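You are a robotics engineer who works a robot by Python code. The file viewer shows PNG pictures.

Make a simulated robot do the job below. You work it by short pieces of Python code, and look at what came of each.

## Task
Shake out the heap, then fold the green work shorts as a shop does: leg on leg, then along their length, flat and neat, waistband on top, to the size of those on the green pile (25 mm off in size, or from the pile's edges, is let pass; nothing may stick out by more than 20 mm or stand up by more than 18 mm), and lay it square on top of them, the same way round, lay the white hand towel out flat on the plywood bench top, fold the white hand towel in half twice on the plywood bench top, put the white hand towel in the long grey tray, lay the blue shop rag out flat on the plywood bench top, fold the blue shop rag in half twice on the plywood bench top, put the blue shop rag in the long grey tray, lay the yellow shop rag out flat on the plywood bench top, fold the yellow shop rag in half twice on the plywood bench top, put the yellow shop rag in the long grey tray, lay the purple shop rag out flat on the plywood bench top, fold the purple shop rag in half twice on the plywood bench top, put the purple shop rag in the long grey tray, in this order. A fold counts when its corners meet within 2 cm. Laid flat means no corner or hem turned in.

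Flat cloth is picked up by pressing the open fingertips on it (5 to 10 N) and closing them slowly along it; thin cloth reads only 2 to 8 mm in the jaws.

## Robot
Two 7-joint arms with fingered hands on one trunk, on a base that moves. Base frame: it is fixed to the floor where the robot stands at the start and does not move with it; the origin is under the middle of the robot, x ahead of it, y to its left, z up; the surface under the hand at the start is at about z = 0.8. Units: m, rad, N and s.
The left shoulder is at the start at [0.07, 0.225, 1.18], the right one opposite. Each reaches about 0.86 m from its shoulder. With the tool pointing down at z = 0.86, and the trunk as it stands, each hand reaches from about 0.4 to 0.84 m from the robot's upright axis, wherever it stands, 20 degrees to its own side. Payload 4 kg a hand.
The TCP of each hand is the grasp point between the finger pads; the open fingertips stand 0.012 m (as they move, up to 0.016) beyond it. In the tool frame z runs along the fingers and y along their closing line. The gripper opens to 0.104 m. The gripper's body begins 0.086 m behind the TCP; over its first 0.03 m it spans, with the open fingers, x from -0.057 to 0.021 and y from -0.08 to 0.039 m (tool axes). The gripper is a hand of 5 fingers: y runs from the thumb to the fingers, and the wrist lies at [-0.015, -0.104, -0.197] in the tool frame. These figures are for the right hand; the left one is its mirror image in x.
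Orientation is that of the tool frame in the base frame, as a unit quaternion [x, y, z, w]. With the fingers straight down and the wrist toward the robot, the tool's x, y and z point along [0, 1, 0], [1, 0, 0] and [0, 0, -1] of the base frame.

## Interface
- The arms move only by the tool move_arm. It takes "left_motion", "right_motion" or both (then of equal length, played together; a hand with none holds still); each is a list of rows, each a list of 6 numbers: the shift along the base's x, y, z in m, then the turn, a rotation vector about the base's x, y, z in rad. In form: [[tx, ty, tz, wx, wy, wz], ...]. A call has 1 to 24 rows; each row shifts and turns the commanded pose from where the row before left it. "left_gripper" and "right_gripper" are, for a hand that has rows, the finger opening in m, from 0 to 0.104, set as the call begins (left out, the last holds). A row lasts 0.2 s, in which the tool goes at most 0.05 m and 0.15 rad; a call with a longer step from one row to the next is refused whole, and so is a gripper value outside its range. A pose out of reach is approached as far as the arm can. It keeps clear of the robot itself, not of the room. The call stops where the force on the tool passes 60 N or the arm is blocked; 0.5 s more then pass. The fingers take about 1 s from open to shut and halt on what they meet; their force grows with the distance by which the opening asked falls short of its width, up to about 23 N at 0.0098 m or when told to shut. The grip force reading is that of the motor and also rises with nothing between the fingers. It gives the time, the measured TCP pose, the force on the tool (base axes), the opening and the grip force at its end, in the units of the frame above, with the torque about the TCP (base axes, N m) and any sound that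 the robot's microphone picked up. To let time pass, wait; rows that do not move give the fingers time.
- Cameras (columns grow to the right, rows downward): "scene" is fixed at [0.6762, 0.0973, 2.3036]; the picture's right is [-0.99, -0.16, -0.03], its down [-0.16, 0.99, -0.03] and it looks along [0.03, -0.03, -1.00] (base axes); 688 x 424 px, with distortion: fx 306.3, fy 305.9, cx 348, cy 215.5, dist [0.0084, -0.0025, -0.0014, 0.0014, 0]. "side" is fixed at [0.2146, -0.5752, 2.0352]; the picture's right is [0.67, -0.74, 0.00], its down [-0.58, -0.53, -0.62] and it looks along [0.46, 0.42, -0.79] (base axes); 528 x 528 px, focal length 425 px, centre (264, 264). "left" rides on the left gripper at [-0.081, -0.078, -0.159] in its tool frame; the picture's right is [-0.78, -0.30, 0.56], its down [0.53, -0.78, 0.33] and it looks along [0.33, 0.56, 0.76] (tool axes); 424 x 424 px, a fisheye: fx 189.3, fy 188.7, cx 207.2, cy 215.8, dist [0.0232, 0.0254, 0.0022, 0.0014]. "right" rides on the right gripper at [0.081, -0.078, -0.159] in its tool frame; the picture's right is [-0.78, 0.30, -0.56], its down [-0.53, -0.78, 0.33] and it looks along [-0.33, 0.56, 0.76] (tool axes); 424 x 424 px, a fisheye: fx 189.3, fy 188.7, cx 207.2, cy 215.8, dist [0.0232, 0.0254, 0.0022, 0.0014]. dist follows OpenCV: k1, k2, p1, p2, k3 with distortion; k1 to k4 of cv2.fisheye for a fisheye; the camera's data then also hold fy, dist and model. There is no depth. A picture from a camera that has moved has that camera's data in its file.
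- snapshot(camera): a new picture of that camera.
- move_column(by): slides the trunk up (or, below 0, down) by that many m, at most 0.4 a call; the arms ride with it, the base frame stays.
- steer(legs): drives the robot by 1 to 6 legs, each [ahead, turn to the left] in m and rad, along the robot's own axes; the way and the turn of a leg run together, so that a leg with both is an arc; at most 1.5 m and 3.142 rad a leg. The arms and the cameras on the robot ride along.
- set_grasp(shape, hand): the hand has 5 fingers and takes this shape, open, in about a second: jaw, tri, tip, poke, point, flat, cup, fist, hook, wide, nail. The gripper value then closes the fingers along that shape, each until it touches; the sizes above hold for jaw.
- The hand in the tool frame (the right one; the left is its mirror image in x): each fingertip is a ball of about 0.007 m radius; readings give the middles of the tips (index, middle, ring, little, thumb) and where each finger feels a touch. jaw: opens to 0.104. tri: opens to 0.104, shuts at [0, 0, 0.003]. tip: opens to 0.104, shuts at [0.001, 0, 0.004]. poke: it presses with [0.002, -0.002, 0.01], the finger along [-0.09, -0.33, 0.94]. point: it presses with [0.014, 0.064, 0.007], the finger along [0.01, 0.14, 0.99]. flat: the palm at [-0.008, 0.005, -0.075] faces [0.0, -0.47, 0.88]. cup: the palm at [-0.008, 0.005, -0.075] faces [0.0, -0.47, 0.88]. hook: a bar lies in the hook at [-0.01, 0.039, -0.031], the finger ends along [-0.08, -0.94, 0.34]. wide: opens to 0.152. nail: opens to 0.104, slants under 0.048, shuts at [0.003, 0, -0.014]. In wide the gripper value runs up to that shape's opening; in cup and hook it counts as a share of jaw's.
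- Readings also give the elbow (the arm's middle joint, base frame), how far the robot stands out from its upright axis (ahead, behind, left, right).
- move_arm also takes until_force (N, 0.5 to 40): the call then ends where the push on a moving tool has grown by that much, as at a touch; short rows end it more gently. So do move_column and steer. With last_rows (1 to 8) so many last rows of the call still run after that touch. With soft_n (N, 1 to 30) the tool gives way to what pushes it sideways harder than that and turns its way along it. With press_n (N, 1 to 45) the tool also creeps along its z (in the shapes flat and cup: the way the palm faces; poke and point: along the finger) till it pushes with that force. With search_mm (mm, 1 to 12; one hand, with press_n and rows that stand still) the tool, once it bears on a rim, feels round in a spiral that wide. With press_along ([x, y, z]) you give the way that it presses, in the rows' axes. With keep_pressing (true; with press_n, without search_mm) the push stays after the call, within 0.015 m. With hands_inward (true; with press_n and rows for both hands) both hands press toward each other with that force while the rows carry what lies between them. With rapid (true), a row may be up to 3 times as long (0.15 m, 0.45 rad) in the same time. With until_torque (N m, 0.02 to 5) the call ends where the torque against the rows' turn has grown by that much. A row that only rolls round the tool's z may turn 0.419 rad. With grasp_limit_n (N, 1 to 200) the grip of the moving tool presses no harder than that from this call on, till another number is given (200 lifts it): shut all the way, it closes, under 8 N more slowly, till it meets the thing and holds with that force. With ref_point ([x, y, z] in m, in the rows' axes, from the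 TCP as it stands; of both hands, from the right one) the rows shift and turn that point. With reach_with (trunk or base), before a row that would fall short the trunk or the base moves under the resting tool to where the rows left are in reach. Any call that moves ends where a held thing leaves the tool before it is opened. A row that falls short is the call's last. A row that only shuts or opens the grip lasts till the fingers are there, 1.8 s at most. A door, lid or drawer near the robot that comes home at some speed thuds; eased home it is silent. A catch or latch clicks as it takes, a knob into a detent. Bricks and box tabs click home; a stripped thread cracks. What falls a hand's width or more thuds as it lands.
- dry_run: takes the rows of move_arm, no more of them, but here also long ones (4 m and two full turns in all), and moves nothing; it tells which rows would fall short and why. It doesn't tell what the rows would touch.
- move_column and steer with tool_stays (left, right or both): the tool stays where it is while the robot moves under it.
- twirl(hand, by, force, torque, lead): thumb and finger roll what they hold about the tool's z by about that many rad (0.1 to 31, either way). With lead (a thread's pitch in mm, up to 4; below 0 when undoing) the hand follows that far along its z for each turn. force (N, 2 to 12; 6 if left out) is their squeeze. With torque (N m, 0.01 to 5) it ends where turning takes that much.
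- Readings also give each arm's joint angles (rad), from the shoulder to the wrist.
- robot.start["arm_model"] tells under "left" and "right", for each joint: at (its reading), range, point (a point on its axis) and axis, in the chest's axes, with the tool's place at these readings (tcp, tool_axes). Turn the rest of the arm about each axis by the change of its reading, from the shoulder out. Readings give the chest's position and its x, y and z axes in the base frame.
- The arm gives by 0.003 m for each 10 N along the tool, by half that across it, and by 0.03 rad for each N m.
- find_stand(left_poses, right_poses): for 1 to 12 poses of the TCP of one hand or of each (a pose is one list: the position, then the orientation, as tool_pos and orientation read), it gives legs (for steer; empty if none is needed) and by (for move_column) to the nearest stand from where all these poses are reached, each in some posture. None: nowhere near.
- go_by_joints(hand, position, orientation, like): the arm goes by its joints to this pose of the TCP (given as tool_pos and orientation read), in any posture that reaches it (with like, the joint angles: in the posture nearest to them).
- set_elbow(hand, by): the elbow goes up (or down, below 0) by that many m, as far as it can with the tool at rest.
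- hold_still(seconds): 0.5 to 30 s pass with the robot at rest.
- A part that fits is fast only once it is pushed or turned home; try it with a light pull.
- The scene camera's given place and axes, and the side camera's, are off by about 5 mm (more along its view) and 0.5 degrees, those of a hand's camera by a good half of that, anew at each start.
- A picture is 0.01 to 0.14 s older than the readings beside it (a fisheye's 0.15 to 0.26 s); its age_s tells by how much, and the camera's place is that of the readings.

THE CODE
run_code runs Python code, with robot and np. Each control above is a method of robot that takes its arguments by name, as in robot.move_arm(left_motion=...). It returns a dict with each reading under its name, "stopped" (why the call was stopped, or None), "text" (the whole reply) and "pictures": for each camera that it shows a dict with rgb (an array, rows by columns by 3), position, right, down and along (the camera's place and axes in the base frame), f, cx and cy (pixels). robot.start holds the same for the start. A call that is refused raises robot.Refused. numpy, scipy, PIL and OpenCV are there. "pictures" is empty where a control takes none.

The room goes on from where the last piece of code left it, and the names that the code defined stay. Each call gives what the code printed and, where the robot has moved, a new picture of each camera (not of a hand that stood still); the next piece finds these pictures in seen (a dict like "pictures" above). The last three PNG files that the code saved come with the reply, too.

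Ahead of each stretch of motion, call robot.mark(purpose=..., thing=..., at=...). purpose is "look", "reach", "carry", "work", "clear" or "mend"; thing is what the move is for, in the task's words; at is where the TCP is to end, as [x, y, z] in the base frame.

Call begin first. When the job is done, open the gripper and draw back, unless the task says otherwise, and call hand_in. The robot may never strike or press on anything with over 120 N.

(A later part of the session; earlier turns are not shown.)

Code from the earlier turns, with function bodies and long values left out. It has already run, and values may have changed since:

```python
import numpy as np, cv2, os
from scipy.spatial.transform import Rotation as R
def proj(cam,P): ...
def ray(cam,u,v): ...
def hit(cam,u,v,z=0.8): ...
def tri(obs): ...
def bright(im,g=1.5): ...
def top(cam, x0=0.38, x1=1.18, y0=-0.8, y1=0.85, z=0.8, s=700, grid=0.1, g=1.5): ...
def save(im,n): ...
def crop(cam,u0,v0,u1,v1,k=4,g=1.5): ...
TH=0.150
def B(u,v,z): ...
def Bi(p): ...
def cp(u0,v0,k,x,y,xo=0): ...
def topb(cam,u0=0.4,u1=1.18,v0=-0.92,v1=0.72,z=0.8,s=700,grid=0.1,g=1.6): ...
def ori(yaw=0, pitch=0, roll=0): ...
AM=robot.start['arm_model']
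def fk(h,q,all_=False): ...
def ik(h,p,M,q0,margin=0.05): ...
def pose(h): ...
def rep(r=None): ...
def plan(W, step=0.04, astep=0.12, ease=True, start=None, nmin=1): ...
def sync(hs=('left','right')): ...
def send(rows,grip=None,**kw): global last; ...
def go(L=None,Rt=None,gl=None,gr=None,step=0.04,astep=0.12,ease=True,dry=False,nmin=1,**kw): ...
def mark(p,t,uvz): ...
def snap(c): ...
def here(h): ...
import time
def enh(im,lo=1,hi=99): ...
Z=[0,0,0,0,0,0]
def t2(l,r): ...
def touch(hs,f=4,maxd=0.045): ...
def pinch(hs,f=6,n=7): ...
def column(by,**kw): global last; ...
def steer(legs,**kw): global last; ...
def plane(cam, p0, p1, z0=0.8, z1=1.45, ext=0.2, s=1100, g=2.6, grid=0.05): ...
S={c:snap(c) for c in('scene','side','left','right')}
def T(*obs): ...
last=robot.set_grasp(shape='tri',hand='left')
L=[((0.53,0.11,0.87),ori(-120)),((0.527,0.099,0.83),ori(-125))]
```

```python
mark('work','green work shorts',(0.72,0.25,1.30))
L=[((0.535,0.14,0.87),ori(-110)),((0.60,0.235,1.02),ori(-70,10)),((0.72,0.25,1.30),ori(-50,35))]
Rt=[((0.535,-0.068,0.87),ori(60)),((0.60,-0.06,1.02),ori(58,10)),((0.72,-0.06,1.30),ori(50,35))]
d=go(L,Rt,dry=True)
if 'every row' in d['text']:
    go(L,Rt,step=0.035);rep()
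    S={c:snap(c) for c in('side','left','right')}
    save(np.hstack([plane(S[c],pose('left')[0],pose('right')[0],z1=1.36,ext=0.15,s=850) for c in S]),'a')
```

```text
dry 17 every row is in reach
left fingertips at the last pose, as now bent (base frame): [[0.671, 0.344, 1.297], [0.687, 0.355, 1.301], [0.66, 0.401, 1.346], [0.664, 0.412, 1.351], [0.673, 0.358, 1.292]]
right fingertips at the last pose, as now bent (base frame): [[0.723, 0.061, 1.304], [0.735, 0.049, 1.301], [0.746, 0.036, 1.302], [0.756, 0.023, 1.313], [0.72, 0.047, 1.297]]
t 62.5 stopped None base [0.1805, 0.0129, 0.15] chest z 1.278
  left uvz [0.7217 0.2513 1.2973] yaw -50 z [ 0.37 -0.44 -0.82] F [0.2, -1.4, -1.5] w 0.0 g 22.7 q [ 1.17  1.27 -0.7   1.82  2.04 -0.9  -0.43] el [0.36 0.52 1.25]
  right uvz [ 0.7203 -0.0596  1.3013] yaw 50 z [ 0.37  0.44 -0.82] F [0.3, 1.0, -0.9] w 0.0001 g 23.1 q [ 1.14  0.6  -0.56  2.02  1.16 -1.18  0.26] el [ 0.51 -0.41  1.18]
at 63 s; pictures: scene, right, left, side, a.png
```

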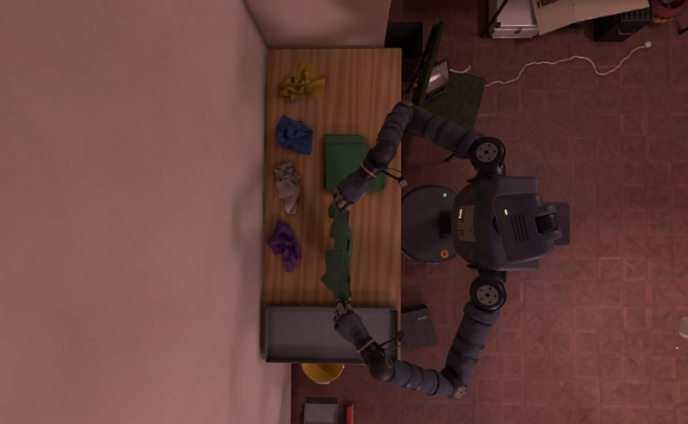

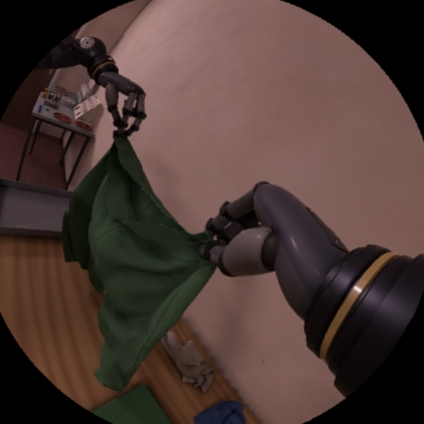

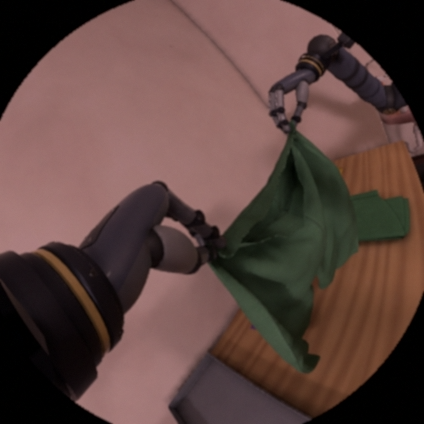

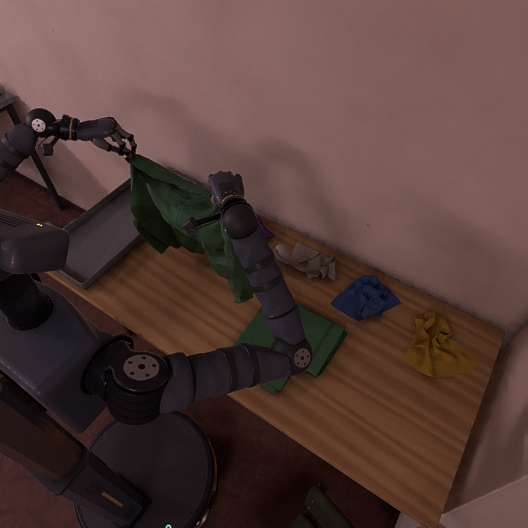

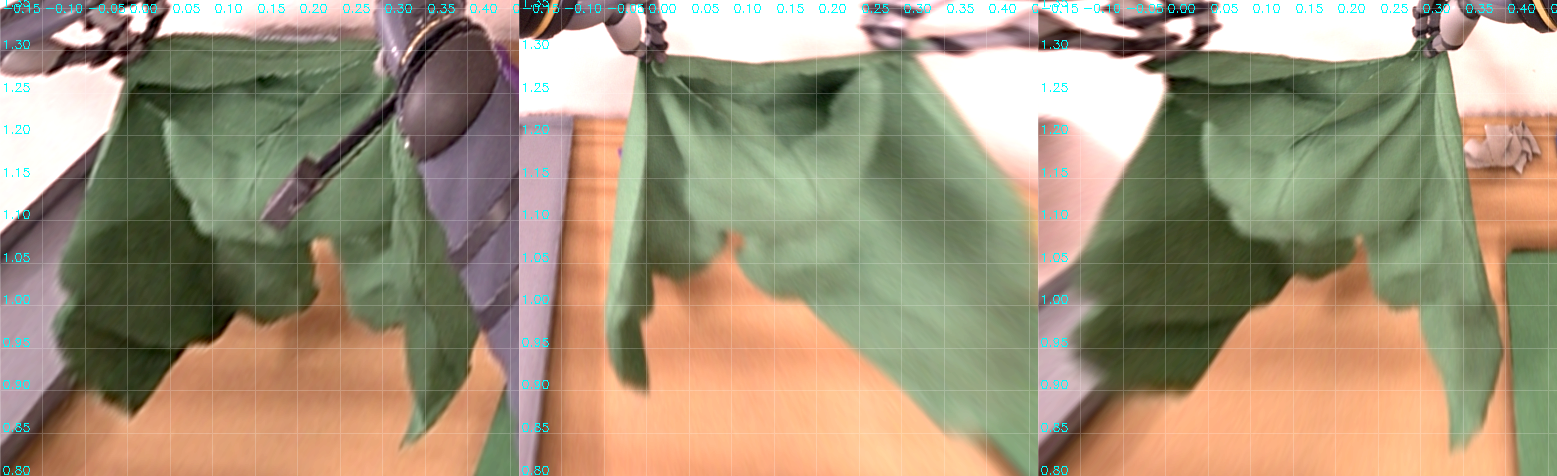

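```python
S={c:snap(c) for c in('side','left','right','scene')}
save(np.hstack([plane(S[c],pose('left')[0],pose('right')[0],z1=1.36,ext=0.15,s=850) for c in ('side','left','right')]),'a')
save(np.hstack([crop(S['left'],180,110,380,390,3,2.6),crop(S['right'],45,120,245,400,3,2.6)]),'b')
```

```text
at 65 s; pictures: a.png, b.png
```

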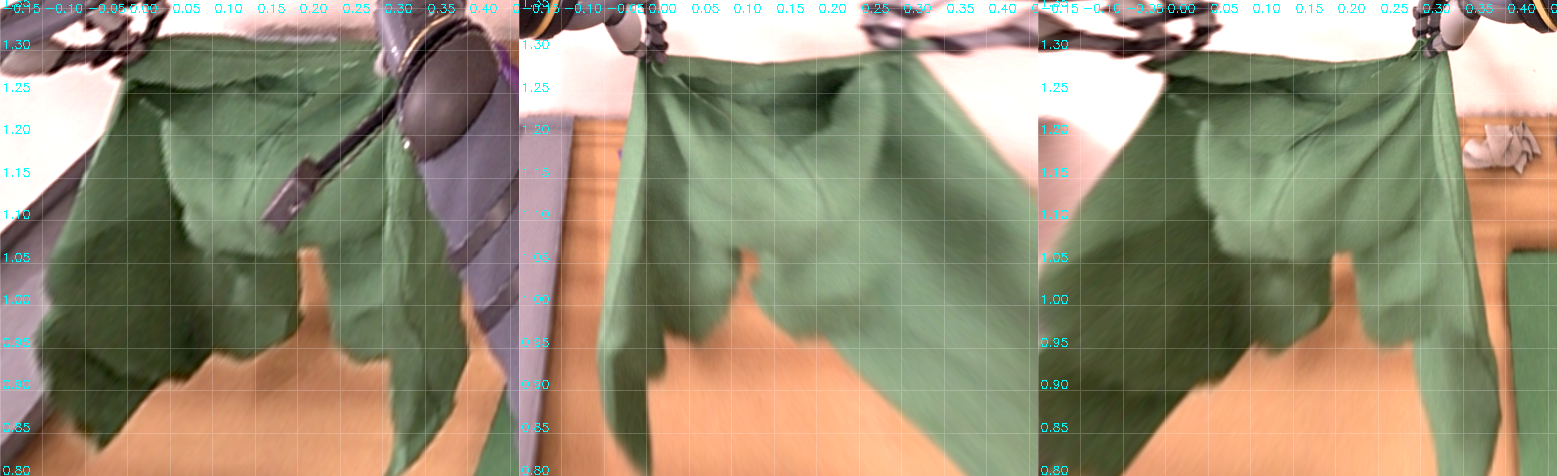

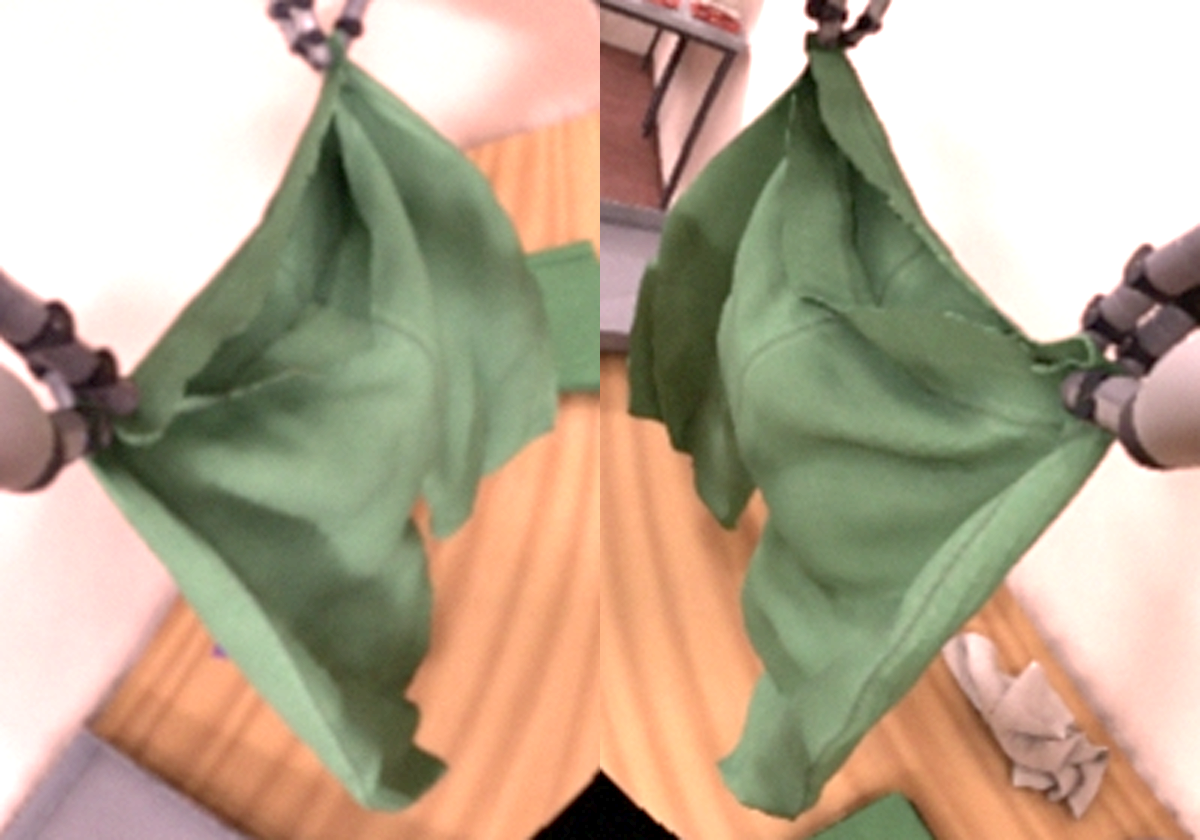

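```python
mark('work','green work shorts',(0.72,0.26,1.40))
column(0.10)
send({'left':[np.r_[B(0,0.004,0),0,0,0]]*6,'right':[np.r_[B(0,-0.004,0),0,0,0]]*6},until_force=2.5);rep()
print('sep',np.linalg.norm(pose('left')[0]-pose('right')[0]))
```

```text
t 68.6 stopped stopped in row 4 (left hand): the force on the tool changed by as much as was asked; the commanded pose now lies on the row's line, as far along as the tool got base [0.1805, 0.0129, 0.15] chest z 1.3804
  left uvz [0.7211 0.2576 1.3967] yaw -50 z [ 0.37 -0.44 -0.82] F [0.2, -2.5, -1.6] w 0.0 g 23.1 q [ 1.16  1.28 -0.69  1.81  2.06 -0.9  -0.46] el [0.35 0.52 1.35]
  right uvz [ 0.7192 -0.0665  1.4005] yaw 49 z [ 0.37  0.44 -0.82] F [-0.5, 2.5, -1.7] w 0.0001 g 23.2 q [ 1.13  0.62 -0.55  2.03  1.18 -1.17  0.25] el [ 0.5  -0.42  1.27]
sep 0.32418920401518614
at 69 s; pictures: scene, right, left, side
```

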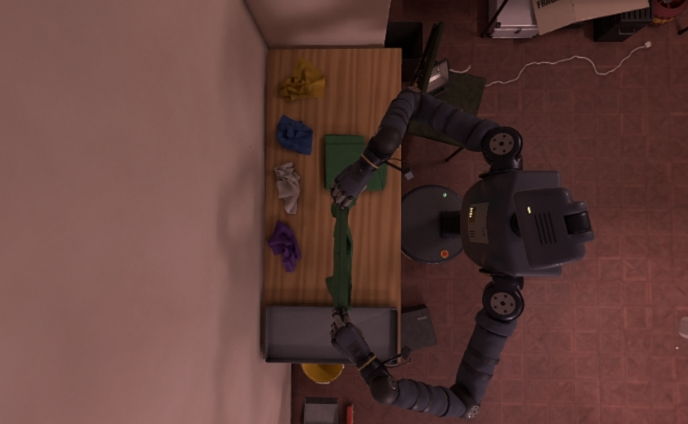

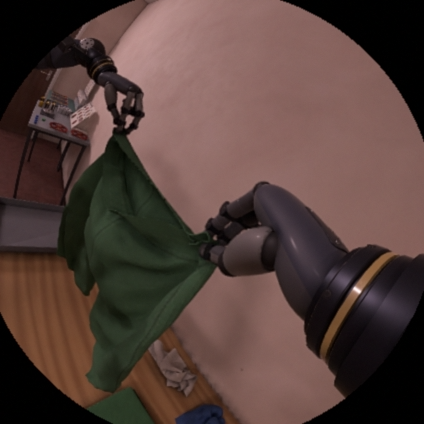

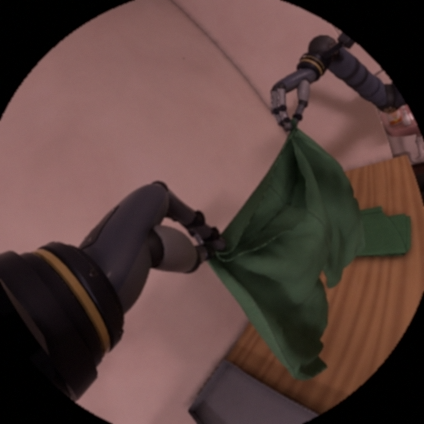

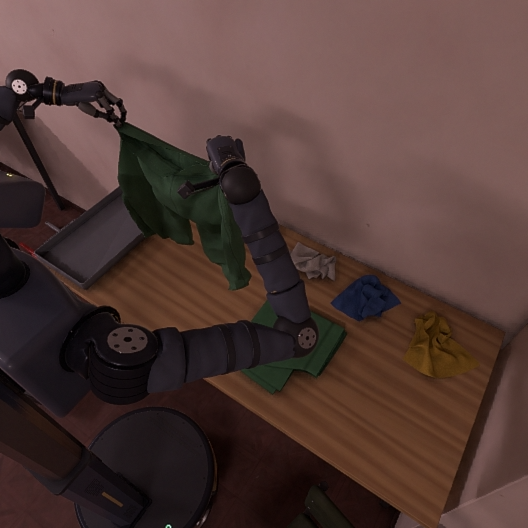

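```python
def rowb(du,dv,dz): return np.r_[B(du,dv,dz),0,0,0]
rows=[rowb(0.02,0,0.05),rowb(0,0,0),rowb(-0.04,0,-0.11),rowb(0,0,0),rowb(0.04,0,0.11),rowb(0,0,0),rowb(-0.04,0,-0.11),rowb(0,0,0),rowb(0.02,0,0.04),rowb(0,0,0),rowb(0,0,0)]
print(robot.dry_run(left_motion=np.array(rows).tolist(),right_motion=np.array(rows).tolist())['text'][:100])
send({'left':rows,'right':rows},rapid=True);rep()
time.sleep(2)
S={c:snap(c) for c in('side','left','right')}
save(np.hstack([plane(S[c],pose('left')[0],pose('right')[0],z1=1.44,z0=0.85,ext=0.15,s=850) for c in ('side','left','right')]),'a')
```

```text
every row is in reach
left fingertips at the last pose, as now bent (base frame): [[0.67, 0.354, 1.3
t 74.0 stopped None base [0.1804, 0.0129, 0.15] chest z 1.3809
  left uvz [0.721  0.2572 1.3758] yaw -50 z [ 0.37 -0.44 -0.82] F [1.3, -2.3, -0.5] w 0.0 g 22.7 q [ 1.12  1.32 -0.73  1.84  2.1  -0.83 -0.51] el [0.34 0.53 1.35]
  right uvz [ 0.7193 -0.0666  1.3799] yaw 49 z [ 0.37  0.44 -0.82] F [-0.2, 2.2, -1.1] w 0.0001 g 22.9 q [ 1.07  0.64 -0.56  2.05  1.16 -1.13  0.24] el [ 0.5  -0.42  1.27]
at 76 s; pictures: scene, right, left, side, a.png
```

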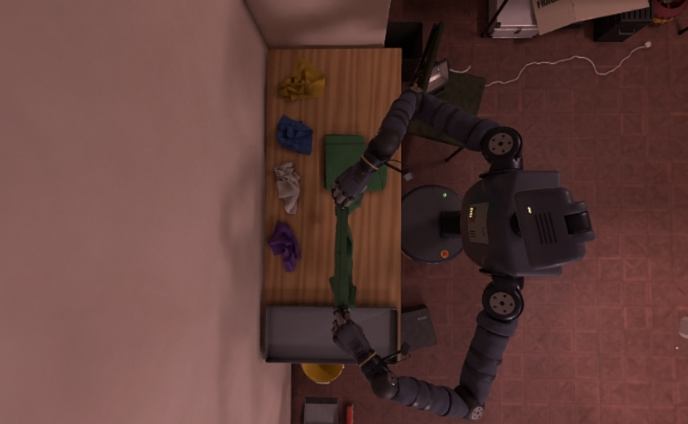

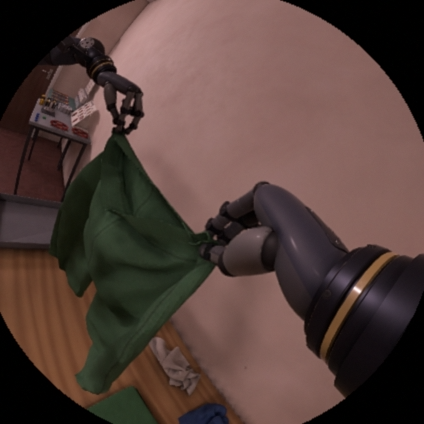

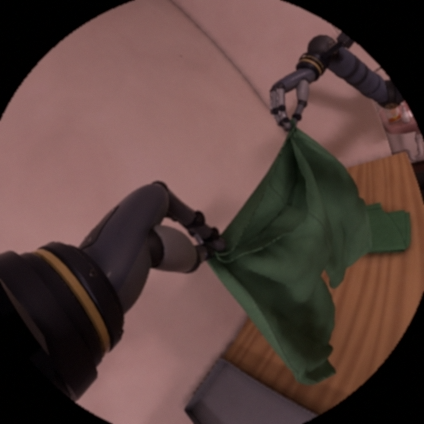

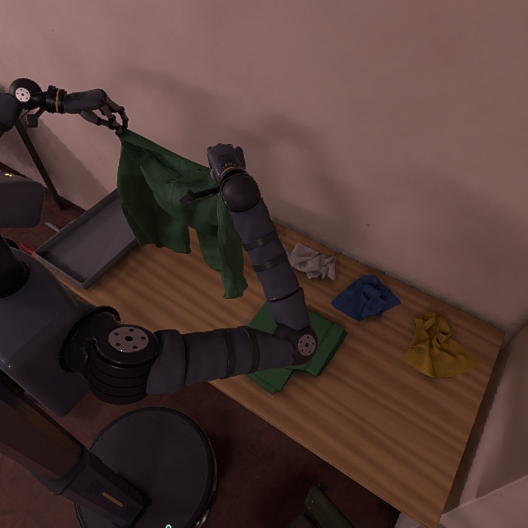

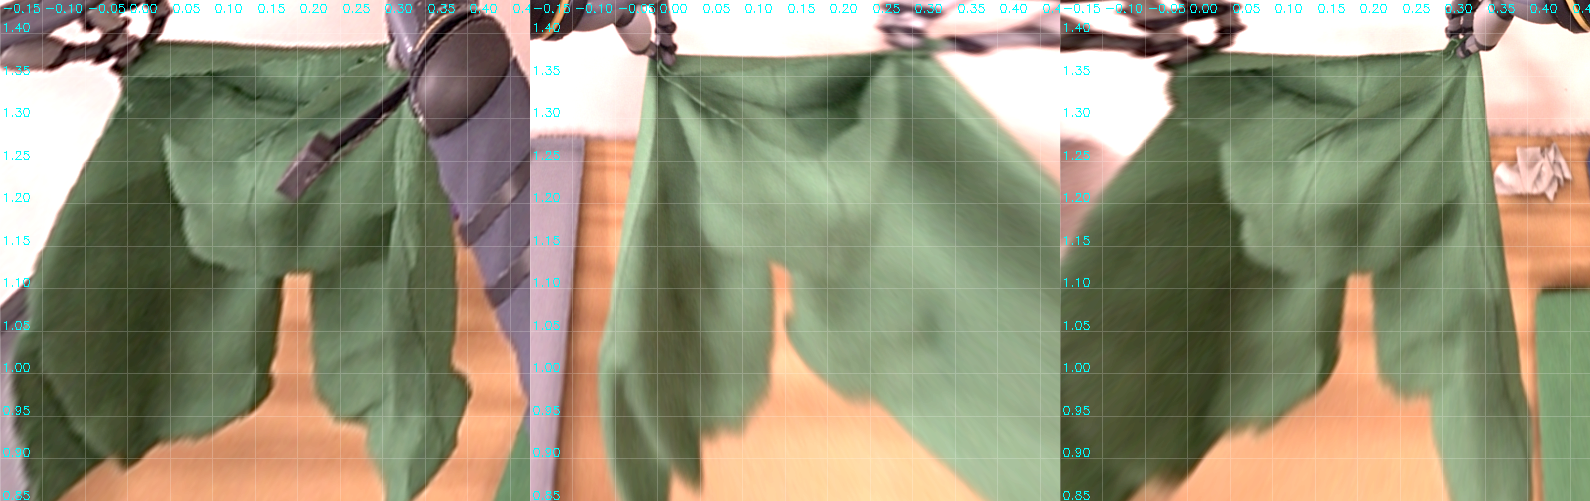

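```python
def chk(h,path,stance,q0=None,verbose=True):
    # path: list of (uvz,Rotation); stance: (u,v,heading deg rel. bench, chest z)
    su,sv,hd,cz=stance;Rc=R.from_euler('z',TH+np.radians(hd));c=B(su,sv,cz)
    q=np.array(q0 if q0 is not None else last[h+'_joint angles']);out=[]
    for p,r in path:
        q,e=ik(h,Rc.inv().apply(B(*p)-c),(Rc.inv()*r).as_matrix(),q)
        pts=fk(h,q,True)[2];ext=np.linalg.norm(pts[5]-pts[1])
        out.append((round(e,3),round(ext,2)))
        if verbose: print('   ',h,np.round(p,2),'e %.3f ext %.2f'%(e,ext),q.round(2),'el',Bi(Rc.apply(pts[3])+c).round(2))
    return out
for hd in (-35,-50):
  for su in (0.18,0.23):
    st=(su,-0.014,hd,1.22);print(st)
    print(chk('left',[((0.89,0.30,1.27),ori(-125,35)),((0.89,0.1,1.05),ori(-125,20)),((0.89,-0.14,0.83),ori(-125,0))],st,verbose=False))
    print(chk('right',[((0.57,0.30,1.27),ori(0,35)),((0.57,0.1,1.05),ori(0,20)),((0.57,-0.14,0.83),ori(0,0))],st,verbose=False))
```

```text
(0.18, -0.014, -35, 1.22)
[(np.float64(0.113), np.float64(0.62)), (np.float64(0.037), np.float64(0.59)), (np.float64(0.125), np.float64(0.5))]
[(np.float64(0.14), np.float64(0.46)), (np.float64(0.051), np.float64(0.39)), (np.float64(0.0), np.float64(0.41))]
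(0.23, -0.014, -35, 1.22)
[(np.float64(0.096), np.float64(0.6)), (np.float64(0.0), np.float64(0.59)), (np.float64(0.0), np.float64(0.61))]
[(np.float64(0.127), np.float64(0.45)), (np.float64(0.053), np.float64(0.35)), (np.float64(0.0), np.float64(0.37))]
(0.18, -0.014, -50, 1.22)
[(np.float64(0.124), np.float64(0.61)), (np.float64(0.001), np.float64(0.62)), (np.float64(0.0), np.float64(0.61))]
[(np.float64(0.162), np.float64(0.45)), (np.float64(0.082), np.float64(0.39)), (np.float64(0.0), np.float64(0.46))]
(0.23, -0.014, -50, 1.22)
[(np.float64(0.111), np.float64(0.59)), (np.float64(0.0), np.float64(0.57)), (np.float64(0.0), np.float64(0.57))]
[(np.float64(0.144), np.float64(0.44)), (np.float64(0.058), np.float64(0.38)), (np.float64(0.0), np.float64(0.42))]
at 76 s; pictures: none, as the robot has not moved
```

```python
_AX={h:np.array(AM[h]['axis'])/np.linalg.norm(AM[h]['axis'],axis=1)[:,None] for h in AM}
_PT={h:np.array(AM[h]['point']) for h in AM};_AT={h:np.array(AM[h]['at']) for h in AM};_RG={h:np.array(AM[h]['range']) for h in AM}
def fkj(h,q):
    Rr=np.eye(3);t=np.zeros(3);pts=np.zeros((7,3));ax=np.zeros((7,3))
    for i in range(7):
        a=_AX[h][i];p=_PT[h][i];pts[i]=Rr@p+t;ax[i]=Rr@a
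        Ri=cv2.Rodrigues(a*(q[i]-_AT[h][i]))[0];t=Rr@(p-Ri@p)+t;Rr=Rr@Ri
    P=Rr@np.array(AM[h]['tcp'])+t;M=Rr@np.array(AM[h]['tool_axes']).T
    return P,M,pts,np.vstack([np.cross(ax,P-pts).T,0.2*ax.T])
def ik2(h,p,M,q,it=25):
    lo=_RG[h][:,0]+0.04;hi=_RG[h][:,1]-0.04;q=q.copy();mid=(lo+hi)/2;half=(hi-lo)/2
    for k in range(it):
        P,N,pts,J=fkj(h,q);e=np.r_[p-P,0.2*cv2.Rodrigues(M@N.T)[0].ravel()]
        x=(q-mid)/half;g=-0.15*x**7
        if k>=3 and np.linalg.norm(e)<3e-4: break
        w=np.ones(7)
        for _ in range(3):
            Jw=J*w;Ji=Jw.T@np.linalg.inv(Jw@Jw.T+2e-4*np.eye(6));dq=Ji@e
            if k<it-8: dq=dq+w*(g-Ji@(Jw@g))*(k<3)
            b=((q+dq<lo)|(q+dq>hi))&(w>0)&((q<=lo+1e-6)|(q>=hi-1e-6))
            if not b.any(): break
            w[b]=0
        q=np.clip(q+dq/max(1,np.abs(dq).max()/0.25),lo,hi)
    return q,np.linalg.norm(e),pts
def chk(h,path,stance,q0=None,verbose=False):
    su,sv,hd,cz=stance;Rc=R.from_euler('z',TH+np.radians(hd));c=B(su,sv,cz)
    q=np.array(q0 if q0 is not None else last[h+'_joint angles']);out=[]
    P,N,_,_=fkj(h,q);r0=R.from_matrix(N)
    for p,r in path:
        p1=Rc.inv().apply(B(*p)-c);r1=Rc.inv()*r;dr=(r1*r0.inv()).as_rotvec()
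        n=int(max(np.linalg.norm(p1-P)/0.05,np.linalg.norm(dr)/0.2))+1;em=0
        for s in np.arange(1,n+1)/n:
            q,e,pts=ik2(h,P+s*(p1-P),(R.from_rotvec(s*dr)*r0).as_matrix(),q);em=max(em,e)
        P=p1;r0=r1;ext=np.linalg.norm(pts[5]-pts[1]);mg=np.min(np.minimum(q-_RG[h][:,0],_RG[h][:,1]-q))
        out.append('e%.3f/%.3f x%.2f m%.2f'%(e,em,ext,mg))
        if verbose: print('   ',h,np.round(p,2),out[-1],q.round(2),'el',Bi(Rc.apply(pts[3])+c).round(2),'wr',Bi(Rc.apply(pts[5])+c).round(2))
    return ' | '.join(out)
t0=time.time()
for hd in (-35,-50):
  for su in (0.18,0.23):
    st=(su,-0.014,hd,1.26);print(st)
    print(chk('left',[((0.89,0.30,1.27),ori(-120,35)),((0.89,0.1,1.05),ori(-120,20)),((0.89,-0.14,0.83),ori(-120,0))],st))
    print(chk('right',[((0.57,0.30,1.27),ori(0,35)),((0.57,0.1,1.05),ori(0,20)),((0.57,-0.14,0.83),ori(0,0))],st))
print(time.time()-t0)
```

```text
(0.18, -0.014, -35, 1.26)
e0.093/0.093 x0.62 m0.04 | e0.000/0.071 x0.63 m0.15 | e0.030/0.030 x0.64 m0.23
e0.151/0.151 x0.44 m0.04 | e0.053/0.140 x0.41 m0.04 | e0.000/0.018 x0.43 m0.56
(0.23, -0.014, -35, 1.26)
e0.080/0.080 x0.61 m0.04 | e0.000/0.054 x0.58 m0.18 | e0.000/0.000 x0.62 m0.65
e0.137/0.137 x0.43 m0.04 | e0.043/0.125 x0.38 m0.04 | e0.000/0.008 x0.39 m0.57
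(0.18, -0.014, -50, 1.26)
e0.103/0.103 x0.61 m0.04 | e0.001/0.080 x0.61 m0.04 | e0.093/0.093 x0.50 m0.04
e0.172/0.172 x0.45 m0.04 | e0.068/0.161 x0.41 m0.04 | e0.000/0.058 x0.48 m0.33
(0.23, -0.014, -50, 1.26)
e0.089/0.089 x0.60 m0.04 | e0.000/0.064 x0.56 m0.14 | e0.000/0.000 x0.57 m0.66
e0.154/0.154 x0.42 m0.04 | e0.046/0.143 x0.40 m0.04 | e0.000/0.029 x0.44 m0.40
3.0904762744903564
at 76 s; pictures: none, as the robot has not moved
```

```python
for su,sv in ((0.18,-0.014),(0.25,-0.014)):
 for hd in (15,30,45):
    st=(su,sv,hd,1.33);print(st)
    print(' ',chk('left',[((0.558,-0.08,1.27),ori(-20,20)),((0.558,0.14,1.05),ori(0,15)),((0.558,0.36,0.83),ori(15,0))],st))
    print(' ',chk('right',[((0.882,-0.08,1.27),ori(115,20)),((0.882,0.14,1.05),ori(115,15)),((0.882,0.36,0.83),ori(105,0))],st))
```

```text
(0.18, -0.014, 15, 1.33)
  e0.000/0.000 x0.33 m0.33 | e0.000/0.000 x0.26 m0.06 | e0.000/0.000 x0.42 m0.66
  e0.020/0.020 x0.64 m0.04 | e0.042/0.042 x0.64 m0.29 | e0.173/0.173 x0.64 m0.04
(0.18, -0.014, 30, 1.33)
  e0.000/0.000 x0.37 m0.20 | e0.000/0.000 x0.31 m0.25 | e0.000/0.000 x0.46 m0.68
  e0.000/0.000 x0.62 m0.04 | e0.002/0.002 x0.64 m0.09 | e0.122/0.122 x0.64 m0.29
(0.18, -0.014, 45, 1.33)
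  e0.000/0.000 x0.40 m0.04 | e0.000/0.000 x0.36 m0.43 | e0.000/0.000 x0.51 m0.60
  e0.000/0.000 x0.59 m0.04 | e0.000/0.000 x0.60 m0.55 | e0.073/0.073 x0.64 m0.04
(0.25, -0.014, 15, 1.33)
  e0.000/0.018 x0.29 m0.18 | e0.045/0.048 x0.25 m0.04 | e0.000/0.035 x0.38 m0.48
  e0.000/0.000 x0.60 m0.11 | e0.000/0.000 x0.64 m0.36 | e0.130/0.130 x0.64 m0.04
(0.25, -0.014, 30, 1.33)
  e0.000/0.015 x0.32 m0.18 | e0.002/0.007 x0.25 m0.04 | e0.000/0.000 x0.42 m0.53
  e0.000/0.000 x0.55 m0.14 | e0.000/0.000 x0.58 m0.62 | e0.078/0.078 x0.64 m0.29
(0.25, -0.014, 45, 1.33)
  e0.000/0.017 x0.35 m0.04 | e0.000/0.000 x0.29 m0.19 | e0.000/0.000 x0.46 m0.53
  e0.000/0.000 x0.52 m0.19 | e0.000/0.000 x0.53 m0.62 | e0.030/0.030 x0.64 m0.29
at 76 s; pictures: none, as the robot has not moved
```

```python
for su,sv in ((0.2,-0.014),(0.23,-0.014)):
 for hd in (35,45):
  for cz in (1.15,1.22):
    st=(su,sv,hd,cz);print(st)
    print(' ',chk('left',[((0.558,-0.08,1.27),ori(-10,50)),((0.558,0.14,1.05),ori(5,25)),((0.558,0.36,0.83),ori(20,0))],st))
    print(' ',chk('right',[((0.882,-0.08,1.27),ori(105,45)),((0.882,0.14,1.05),ori(105,30)),((0.882,0.36,0.83),ori(100,15))],st))
```

```text
(0.2, -0.014, 35, 1.15)
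  e0.000/0.005 x0.36 m0.17 | e0.000/0.000 x0.26 m0.09 | e0.000/0.000 x0.37 m0.48
  e0.000/0.000 x0.61 m0.11 | e0.000/0.000 x0.57 m0.56 | e0.024/0.024 x0.64 m0.29
(0.2, -0.014, 35, 1.22)
  e0.000/0.021 x0.34 m0.08 | e0.000/0.000 x0.26 m0.09 | e0.000/0.000 x0.40 m0.56
  e0.000/0.000 x0.59 m0.18 | e0.000/0.000 x0.57 m0.59 | e0.042/0.042 x0.64 m0.04
(0.2, -0.014, 45, 1.15)
  e0.000/0.008 x0.38 m0.09 | e0.000/0.000 x0.30 m0.21 | e0.000/0.000 x0.41 m0.62
  e0.000/0.000 x0.60 m0.10 | e0.000/0.000 x0.54 m0.58 | e0.000/0.000 x0.63 m0.39
(0.2, -0.014, 45, 1.22)
  e0.000/0.023 x0.35 m0.04 | e0.000/0.000 x0.30 m0.21 | e0.000/0.000 x0.44 m0.53
  e0.000/0.000 x0.58 m0.19 | e0.000/0.000 x0.55 m0.59 | e0.042/0.042 x0.64 m0.16
(0.23, -0.014, 35, 1.15)
  e0.000/0.014 x0.35 m0.19 | e0.010/0.010 x0.25 m0.04 | e0.000/0.011 x0.35 m0.38
  e0.000/0.000 x0.58 m0.18 | e0.000/0.000 x0.54 m0.60 | e0.004/0.004 x0.64 m0.09
(0.23, -0.014, 35, 1.22)
  e0.000/0.032 x0.32 m0.09 | e0.011/0.012 x0.25 m0.04 | e0.000/0.007 x0.38 m0.47
  e0.000/0.000 x0.56 m0.25 | e0.000/0.000 x0.54 m0.63 | e0.022/0.022 x0.64 m0.29
(0.23, -0.014, 45, 1.15)
  e0.000/0.017 x0.36 m0.12 | e0.000/0.000 x0.27 m0.10 | e0.000/0.000 x0.38 m0.53
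  e0.000/0.000 x0.57 m0.19 | e0.000/0.000 x0.51 m0.60 | e0.000/0.000 x0.61 m0.71
(0.23, -0.014, 45, 1.22)
  e0.000/0.033 x0.33 m0.04 | e0.000/0.000 x0.27 m0.10 | e0.000/0.000 x0.41 m0.48
  e0.000/0.000 x0.55 m0.25 | e0.000/0.000 x0.52 m0.63 | e0.000/0.000 x0.63 m0.43
at 76 s; pictures: none, as the robot has not moved
```

```python
def hold(cu,cv,z,ang,sep):
    a=np.radians(ang);d=np.array([-np.sin(a),np.cos(a)])*sep/2
    return (cu+d[0],cv+d[1],z),(cu-d[0],cv-d[1],z)
sep=0.322
def stage1(z0=1.33):
    L=[];Rt=[]
    for s in (0.25,0.5,0.75,1.0):
        ang=15+75*s
        l,r=hold(0.67+0.05*s,0.23-0.31*s,1.376+(z0-1.376)*s,ang,sep)
        L.append((l,ori(-35+30*s,35-25*s)));Rt.append((r,ori(65+55*s,35-15*s,-25*s)))
    return L,Rt
L,Rt=stage1()
L+=[((0.559,-0.08,1.27),ori(-5,10)),((0.559,0.10,1.08),ori(5,10))];Rt+=[((0.881,-0.08,1.27),ori(120,20,-25)),((0.881,0.10,1.08),ori(115,25,-25))]
st=(0.19,-0.012,15,1.38)
chk('left',L,st,verbose=True);chk('right',Rt,st,verbose=True)
st=(0.22,0.0,42,1.2)
chk('left',[L[-1],((0.559,0.35,0.83),ori(20,0))],st,verbose=True);chk('right',[Rt[-1],((0.881,0.35,0.83),ori(110,15,-20))],st,verbose=True)
```

```text
left [0.59 0.29 1.36] e0.000/0.000 x0.31 m0.24 [ 1.26  1.34 -0.82  2.28  1.56 -0.84  0.27] el [0.2  0.55 1.37] wr [0.43 0.39 1.49]
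    left [0.57 0.17 1.35] e0.004/0.004 x0.25 m0.04 [ 1.5   0.92 -0.94  2.47  1.18 -1.34  0.94] el [0.34 0.52 1.38] wr [0.42 0.25 1.5 ]
    left [0.56 0.05 1.34] e0.000/0.005 x0.27 m0.12 [ 1.78  0.36 -1.22  2.39  1.08 -1.69  1.5 ] el [0.47 0.4  1.45] wr [0.41 0.1  1.5 ]
    left [ 0.56 -0.08  1.33] e0.000/0.000 x0.38 m0.30 [ 2.02 -0.1  -1.41  2.01  1.22 -1.66  1.77] el [0.5  0.25 1.52] wr [ 0.42 -0.05  1.51]
    left [ 0.56 -0.08  1.27] e0.000/0.000 x0.36 m0.27 [ 2.01 -0.13 -1.58  2.07  1.14 -1.56  1.91] el [0.5  0.24 1.52] wr [ 0.42 -0.05  1.45]
    left [0.56 0.1  1.08] e0.000/0.000 x0.28 m0.15 [ 1.67  0.24 -2.17  2.36  0.49 -1.54  2.19] el [0.5  0.37 1.4 ] wr [0.42 0.1  1.26]
    right [0.77 0.02 1.36] e0.000/0.000 x0.43 m0.70 [ 1.07  0.73 -0.51  1.81  1.55 -1.14 -0.3 ] el [ 0.59 -0.36  1.27] wr [ 0.73 -0.17  1.48]
    right [ 0.82 -0.02  1.35] e0.000/0.000 x0.50 m0.69 [ 1.14  0.7  -0.5   1.49  1.76 -1.31 -0.78] el [ 0.6  -0.35  1.29] wr [ 0.8  -0.21  1.48]
    right [ 0.86 -0.05  1.34] e0.000/0.000 x0.55 m0.49 [ 1.24  0.65 -0.52  1.18  1.84 -1.51 -1.18] el [ 0.62 -0.33  1.31] wr [ 0.86 -0.23  1.47]
    right [ 0.88 -0.08  1.33] e0.000/0.000 x0.59 m0.31 [ 1.34  0.6  -0.58  0.9   1.88 -1.69 -1.55] el [ 0.63 -0.31  1.33] wr [ 0.9  -0.25  1.47]
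    right [ 0.88 -0.08  1.27] e0.000/0.000 x0.59 m0.39 [ 1.22  0.63 -0.6   0.95  1.91 -1.62 -1.62] el [ 0.62 -0.32  1.3 ] wr [ 0.9  -0.25  1.41]
    right [0.88 0.1  1.08] e0.000/0.000 x0.61 m0.66 [ 1.01  0.26 -0.66  0.71  1.81 -1.21 -1.85] el [ 0.61 -0.21  1.22] wr [ 0.89 -0.09  1.2 ]
    left [0.56 0.1  1.08] e0.000/0.000 x0.32 m0.31 [ 1.64 -0.03 -1.41  2.21  0.9  -1.66  1.53] el [0.39 0.41 1.23] wr [0.42 0.1  1.26]
    left [0.56 0.35 0.83] e0.000/0.000 x0.39 m0.57 [ 1.29  0.55 -1.82  1.95  0.54 -1.08  1.35] el [0.22 0.52 1.12] wr [0.46 0.33 1.03]
    right [0.88 0.1  1.08] e0.000/0.000 x0.47 m0.85 [ 0.49  1.11 -0.07  1.62  1.96 -1.16 -1.23] el [ 0.68 -0.28  1.08] wr [ 0.89 -0.09  1.2 ]
    right [0.88 0.35 0.83] e0.000/0.000 x0.59 m0.79 [ 0.84  0.39 -0.6   0.89  1.43 -0.87 -1.39] el [ 0.68 -0.04  1.01] wr [0.88 0.19 0.99]
at 76 s; pictures: none, as the robot has not moved
```

```python
mark('carry','green work shorts',(0.881,-0.08,1.30))
steer([[0.0,np.radians(17)]]);rep()
def stage1(z0=1.30):
    L=[];Rt=[]
    l0,r0=here('left'),here('right');c0=(l0+r0)/2
    for s in (0.25,0.5,0.75,1.0):
        ang=17+73*s
        l,r=hold(c0[0]+(0.72-c0[0])*min(1,s*1.6),c0[1]+(-0.085-c0[1])*s,1.376+(z0-1.376)*s**2,ang,sep)
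        L.append((l,ori(-33+25*s,35-30*min(1,s*1.5))));Rt.append((r,ori(67+53*s,35-15*s,-25*s)))
    return L,Rt
L,Rt=stage1()
go(L,Rt,dry=True)
L2=L+[((0.559,-0.06,1.23),ori(-8,5)),((0.559,0.10,1.07),ori(0,5))];Rt2=Rt+[((0.881,-0.06,1.23),ori(120,20,-25)),((0.881,0.10,1.07),ori(115,25,-25))]
go(L2,Rt2,dry=True)
```

```text
base uv [ 0.178 -0.014] heading 17.2 None
t 77.8 stopped None base [0.178, 0.0131, 0.451] chest z 1.3802
  left uvz [0.6182 0.4018 1.3764] yaw -33 z [ 0.48 -0.31 -0.82] F [1.4, -2.4, -1.6] w 0.0 g 22.6 q [ 1.12  1.32 -0.73  1.84  2.09 -0.83 -0.5 ] el [0.17 0.55 1.35]
  right uvz [0.7116 0.0918 1.3793] yaw 66 z [ 0.23  0.53 -0.82] F [-1.4, 3.1, -2.3] w 0.0001 g 23.1 q [ 1.07  0.64 -0.56  2.06  1.16 -1.13  0.24] el [ 0.6  -0.32  1.26]
dry 14 every row is in reach
left fingertips at the last pose, as now bent (base frame): [[0.563, -0.01, 1.297], [0.576, 0.008, 1.296], [0.554, 0.024, 1.365], [0.551, 0.036, 1.37], [0.563, 0.005, 1.299]]
right fingertips at the last pose, as now bent (base frame): [[0.87, 0.057, 1.299], [0.888, 0.062, 1.303], [0.903, 0.063, 1.313], [0.913, 0.064, 1.329], [0.884, 0.048, 1.298]]
dry 22 every row is in reach
left fingertips at the last pose, as now bent (base frame): [[0.537, 0.174, 1.067], [0.547, 0.192, 1.066], [0.523, 0.206, 1.135], [0.518, 0.217, 1.14], [0.534, 0.188, 1.069]]
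right fingertips at the last pose, as now bent (base frame): [[0.843, 0.241, 1.07], [0.861, 0.245, 1.074], [0.877, 0.243, 1.082], [0.887, 0.243, 1.098], [0.856, 0.231, 1.068]]
at 78 s; pictures: scene, right, left, side
```

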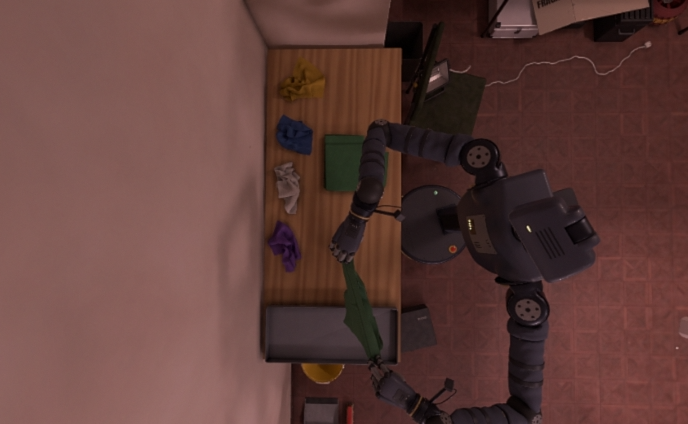

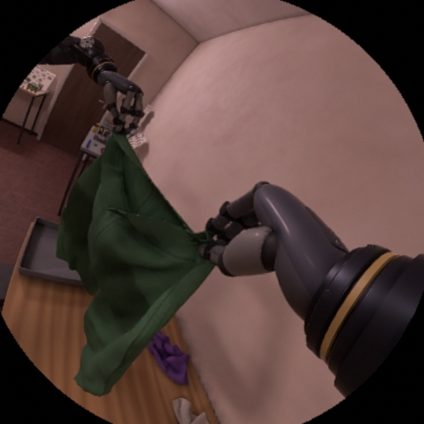

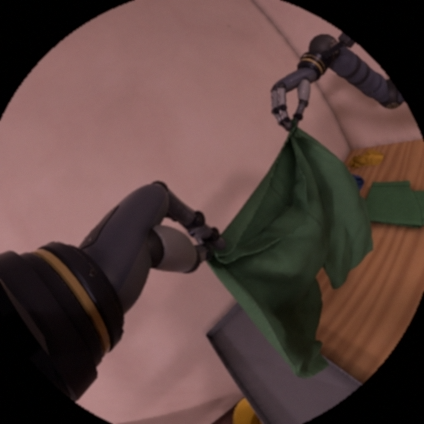

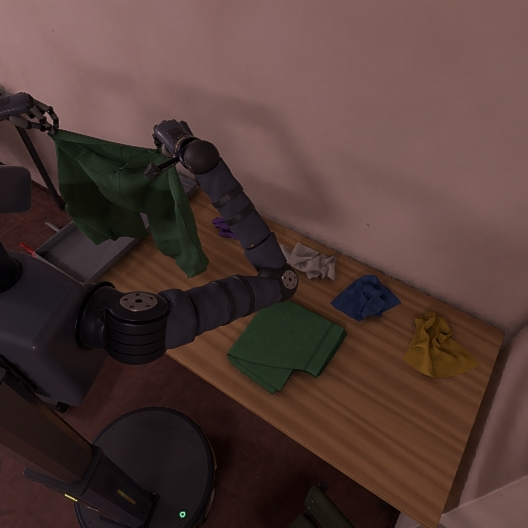

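```python
L,Rt=stage1(1.32)
go(L,Rt,step=0.03);rep()
time.sleep(2.5)
S={c:snap(c) for c in('side','left','right','scene')}
save(np.hstack([plane(S[c],pose('right')[0],pose('left')[0],z1=1.36,z0=0.78,ext=0.15,s=850) for c in ('side','left','right')]),'a')
```

```text
t 84.5 stopped None base [0.178, 0.0131, 0.451] chest z 1.3809
  left uvz [ 0.5593 -0.0843  1.3197] yaw -8 z [ 0.1  -0.01 -0.99] F [4.6, 0.5, -2.1] w 0.0 g 22.9 q [ 1.99 -0.11 -1.42  1.93  1.25 -1.57  1.65] el [0.48 0.25 1.52]
  right uvz [ 0.878  -0.0855  1.3199] yaw 121 z [ 0.2   0.49 -0.85] F [-5.5, -0.5, -0.5] w 0.0001 g 23.0 q [ 1.3   0.62 -0.47  0.89  1.82 -1.74 -1.57] el [ 0.62 -0.3   1.32]
at 87 s; pictures: scene, right, left, side, a.png
```

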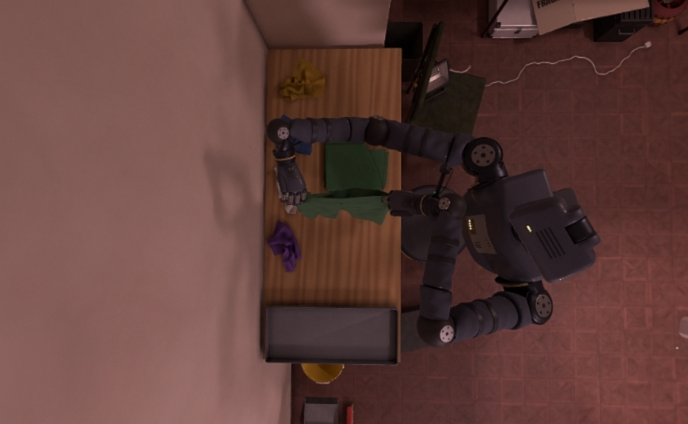

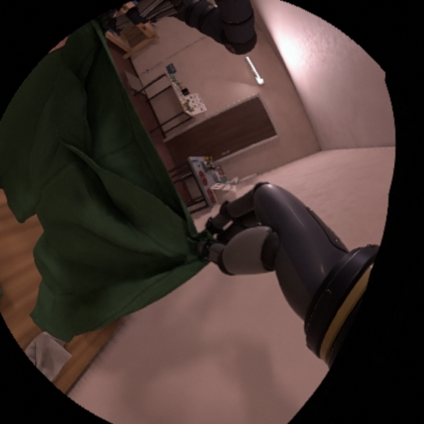

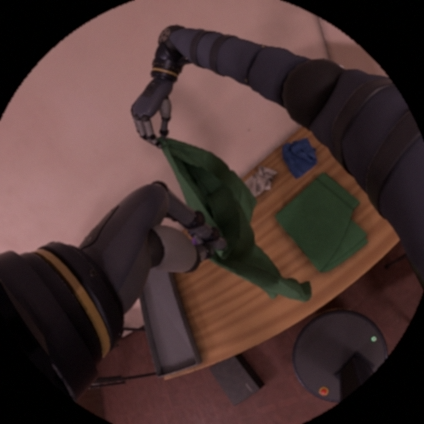

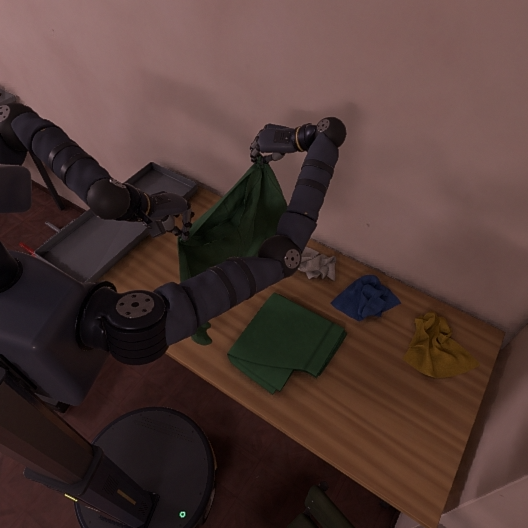

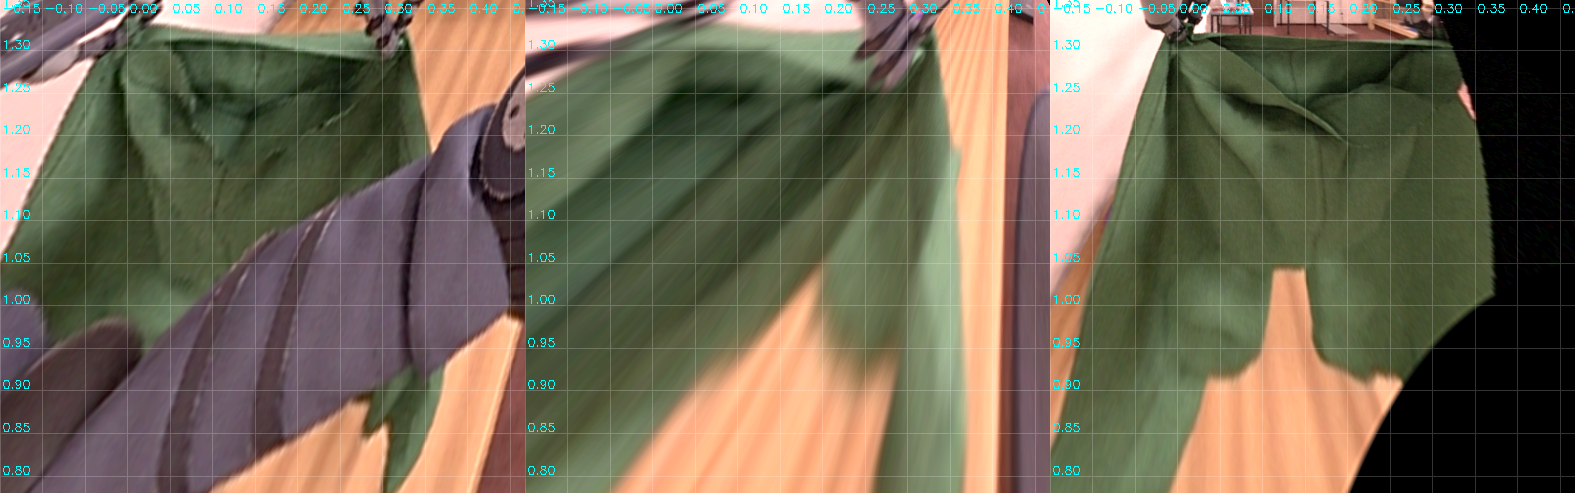

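```python
mark('work','green work shorts',(0.879,0.35,0.83))
L=[((0.561,-0.07,1.24),ori(-8,5)),((0.561,0.0,1.15),ori(-5,5)),((0.561,0.11,1.06),ori(0,5))];Rt=[((0.879,-0.07,1.24),ori(120,20,-25)),((0.879,0.0,1.15),ori(118,22,-25)),((0.879,0.11,1.06),ori(115,25,-25))]
d=go(L,Rt,dry=True)
if 'every row' in d['text']:
    go(L,Rt,step=0.03);rep()
```

```text
dry 10 every row is in reach
left fingertips at the last pose, as now bent (base frame): [[0.537, 0.184, 1.057], [0.548, 0.202, 1.056], [0.523, 0.216, 1.125], [0.519, 0.227, 1.13], [0.535, 0.198, 1.059]]
right fingertips at the last pose, as now bent (base frame): [[0.839, 0.251, 1.061], [0.859, 0.251, 1.063], [0.873, 0.253, 1.072], [0.884, 0.252, 1.088], [0.849, 0.241, 1.058]]
t 90.5 stopped None base [0.178, 0.0131, 0.451] chest z 1.3797
  left uvz [0.5616 0.1097 1.0628] yaw 0 z [ 0.1  -0.   -0.99] F [3.7, 0.6, -0.8] w 0.0 g 23.4 q [ 1.5   0.39 -2.02  2.28  0.44 -1.4   1.85] el [0.45 0.42 1.35]
  right uvz [0.877  0.1101 1.0598] yaw 115 z [ 0.22  0.53 -0.82] F [-3.0, -0.4, -0.5] w 0.0001 g 23.4 q [ 0.99  0.23 -0.54  0.62  1.72 -1.24 -1.91] el [ 0.6  -0.19  1.22]
at 90 s; pictures: scene, right, left, side
```

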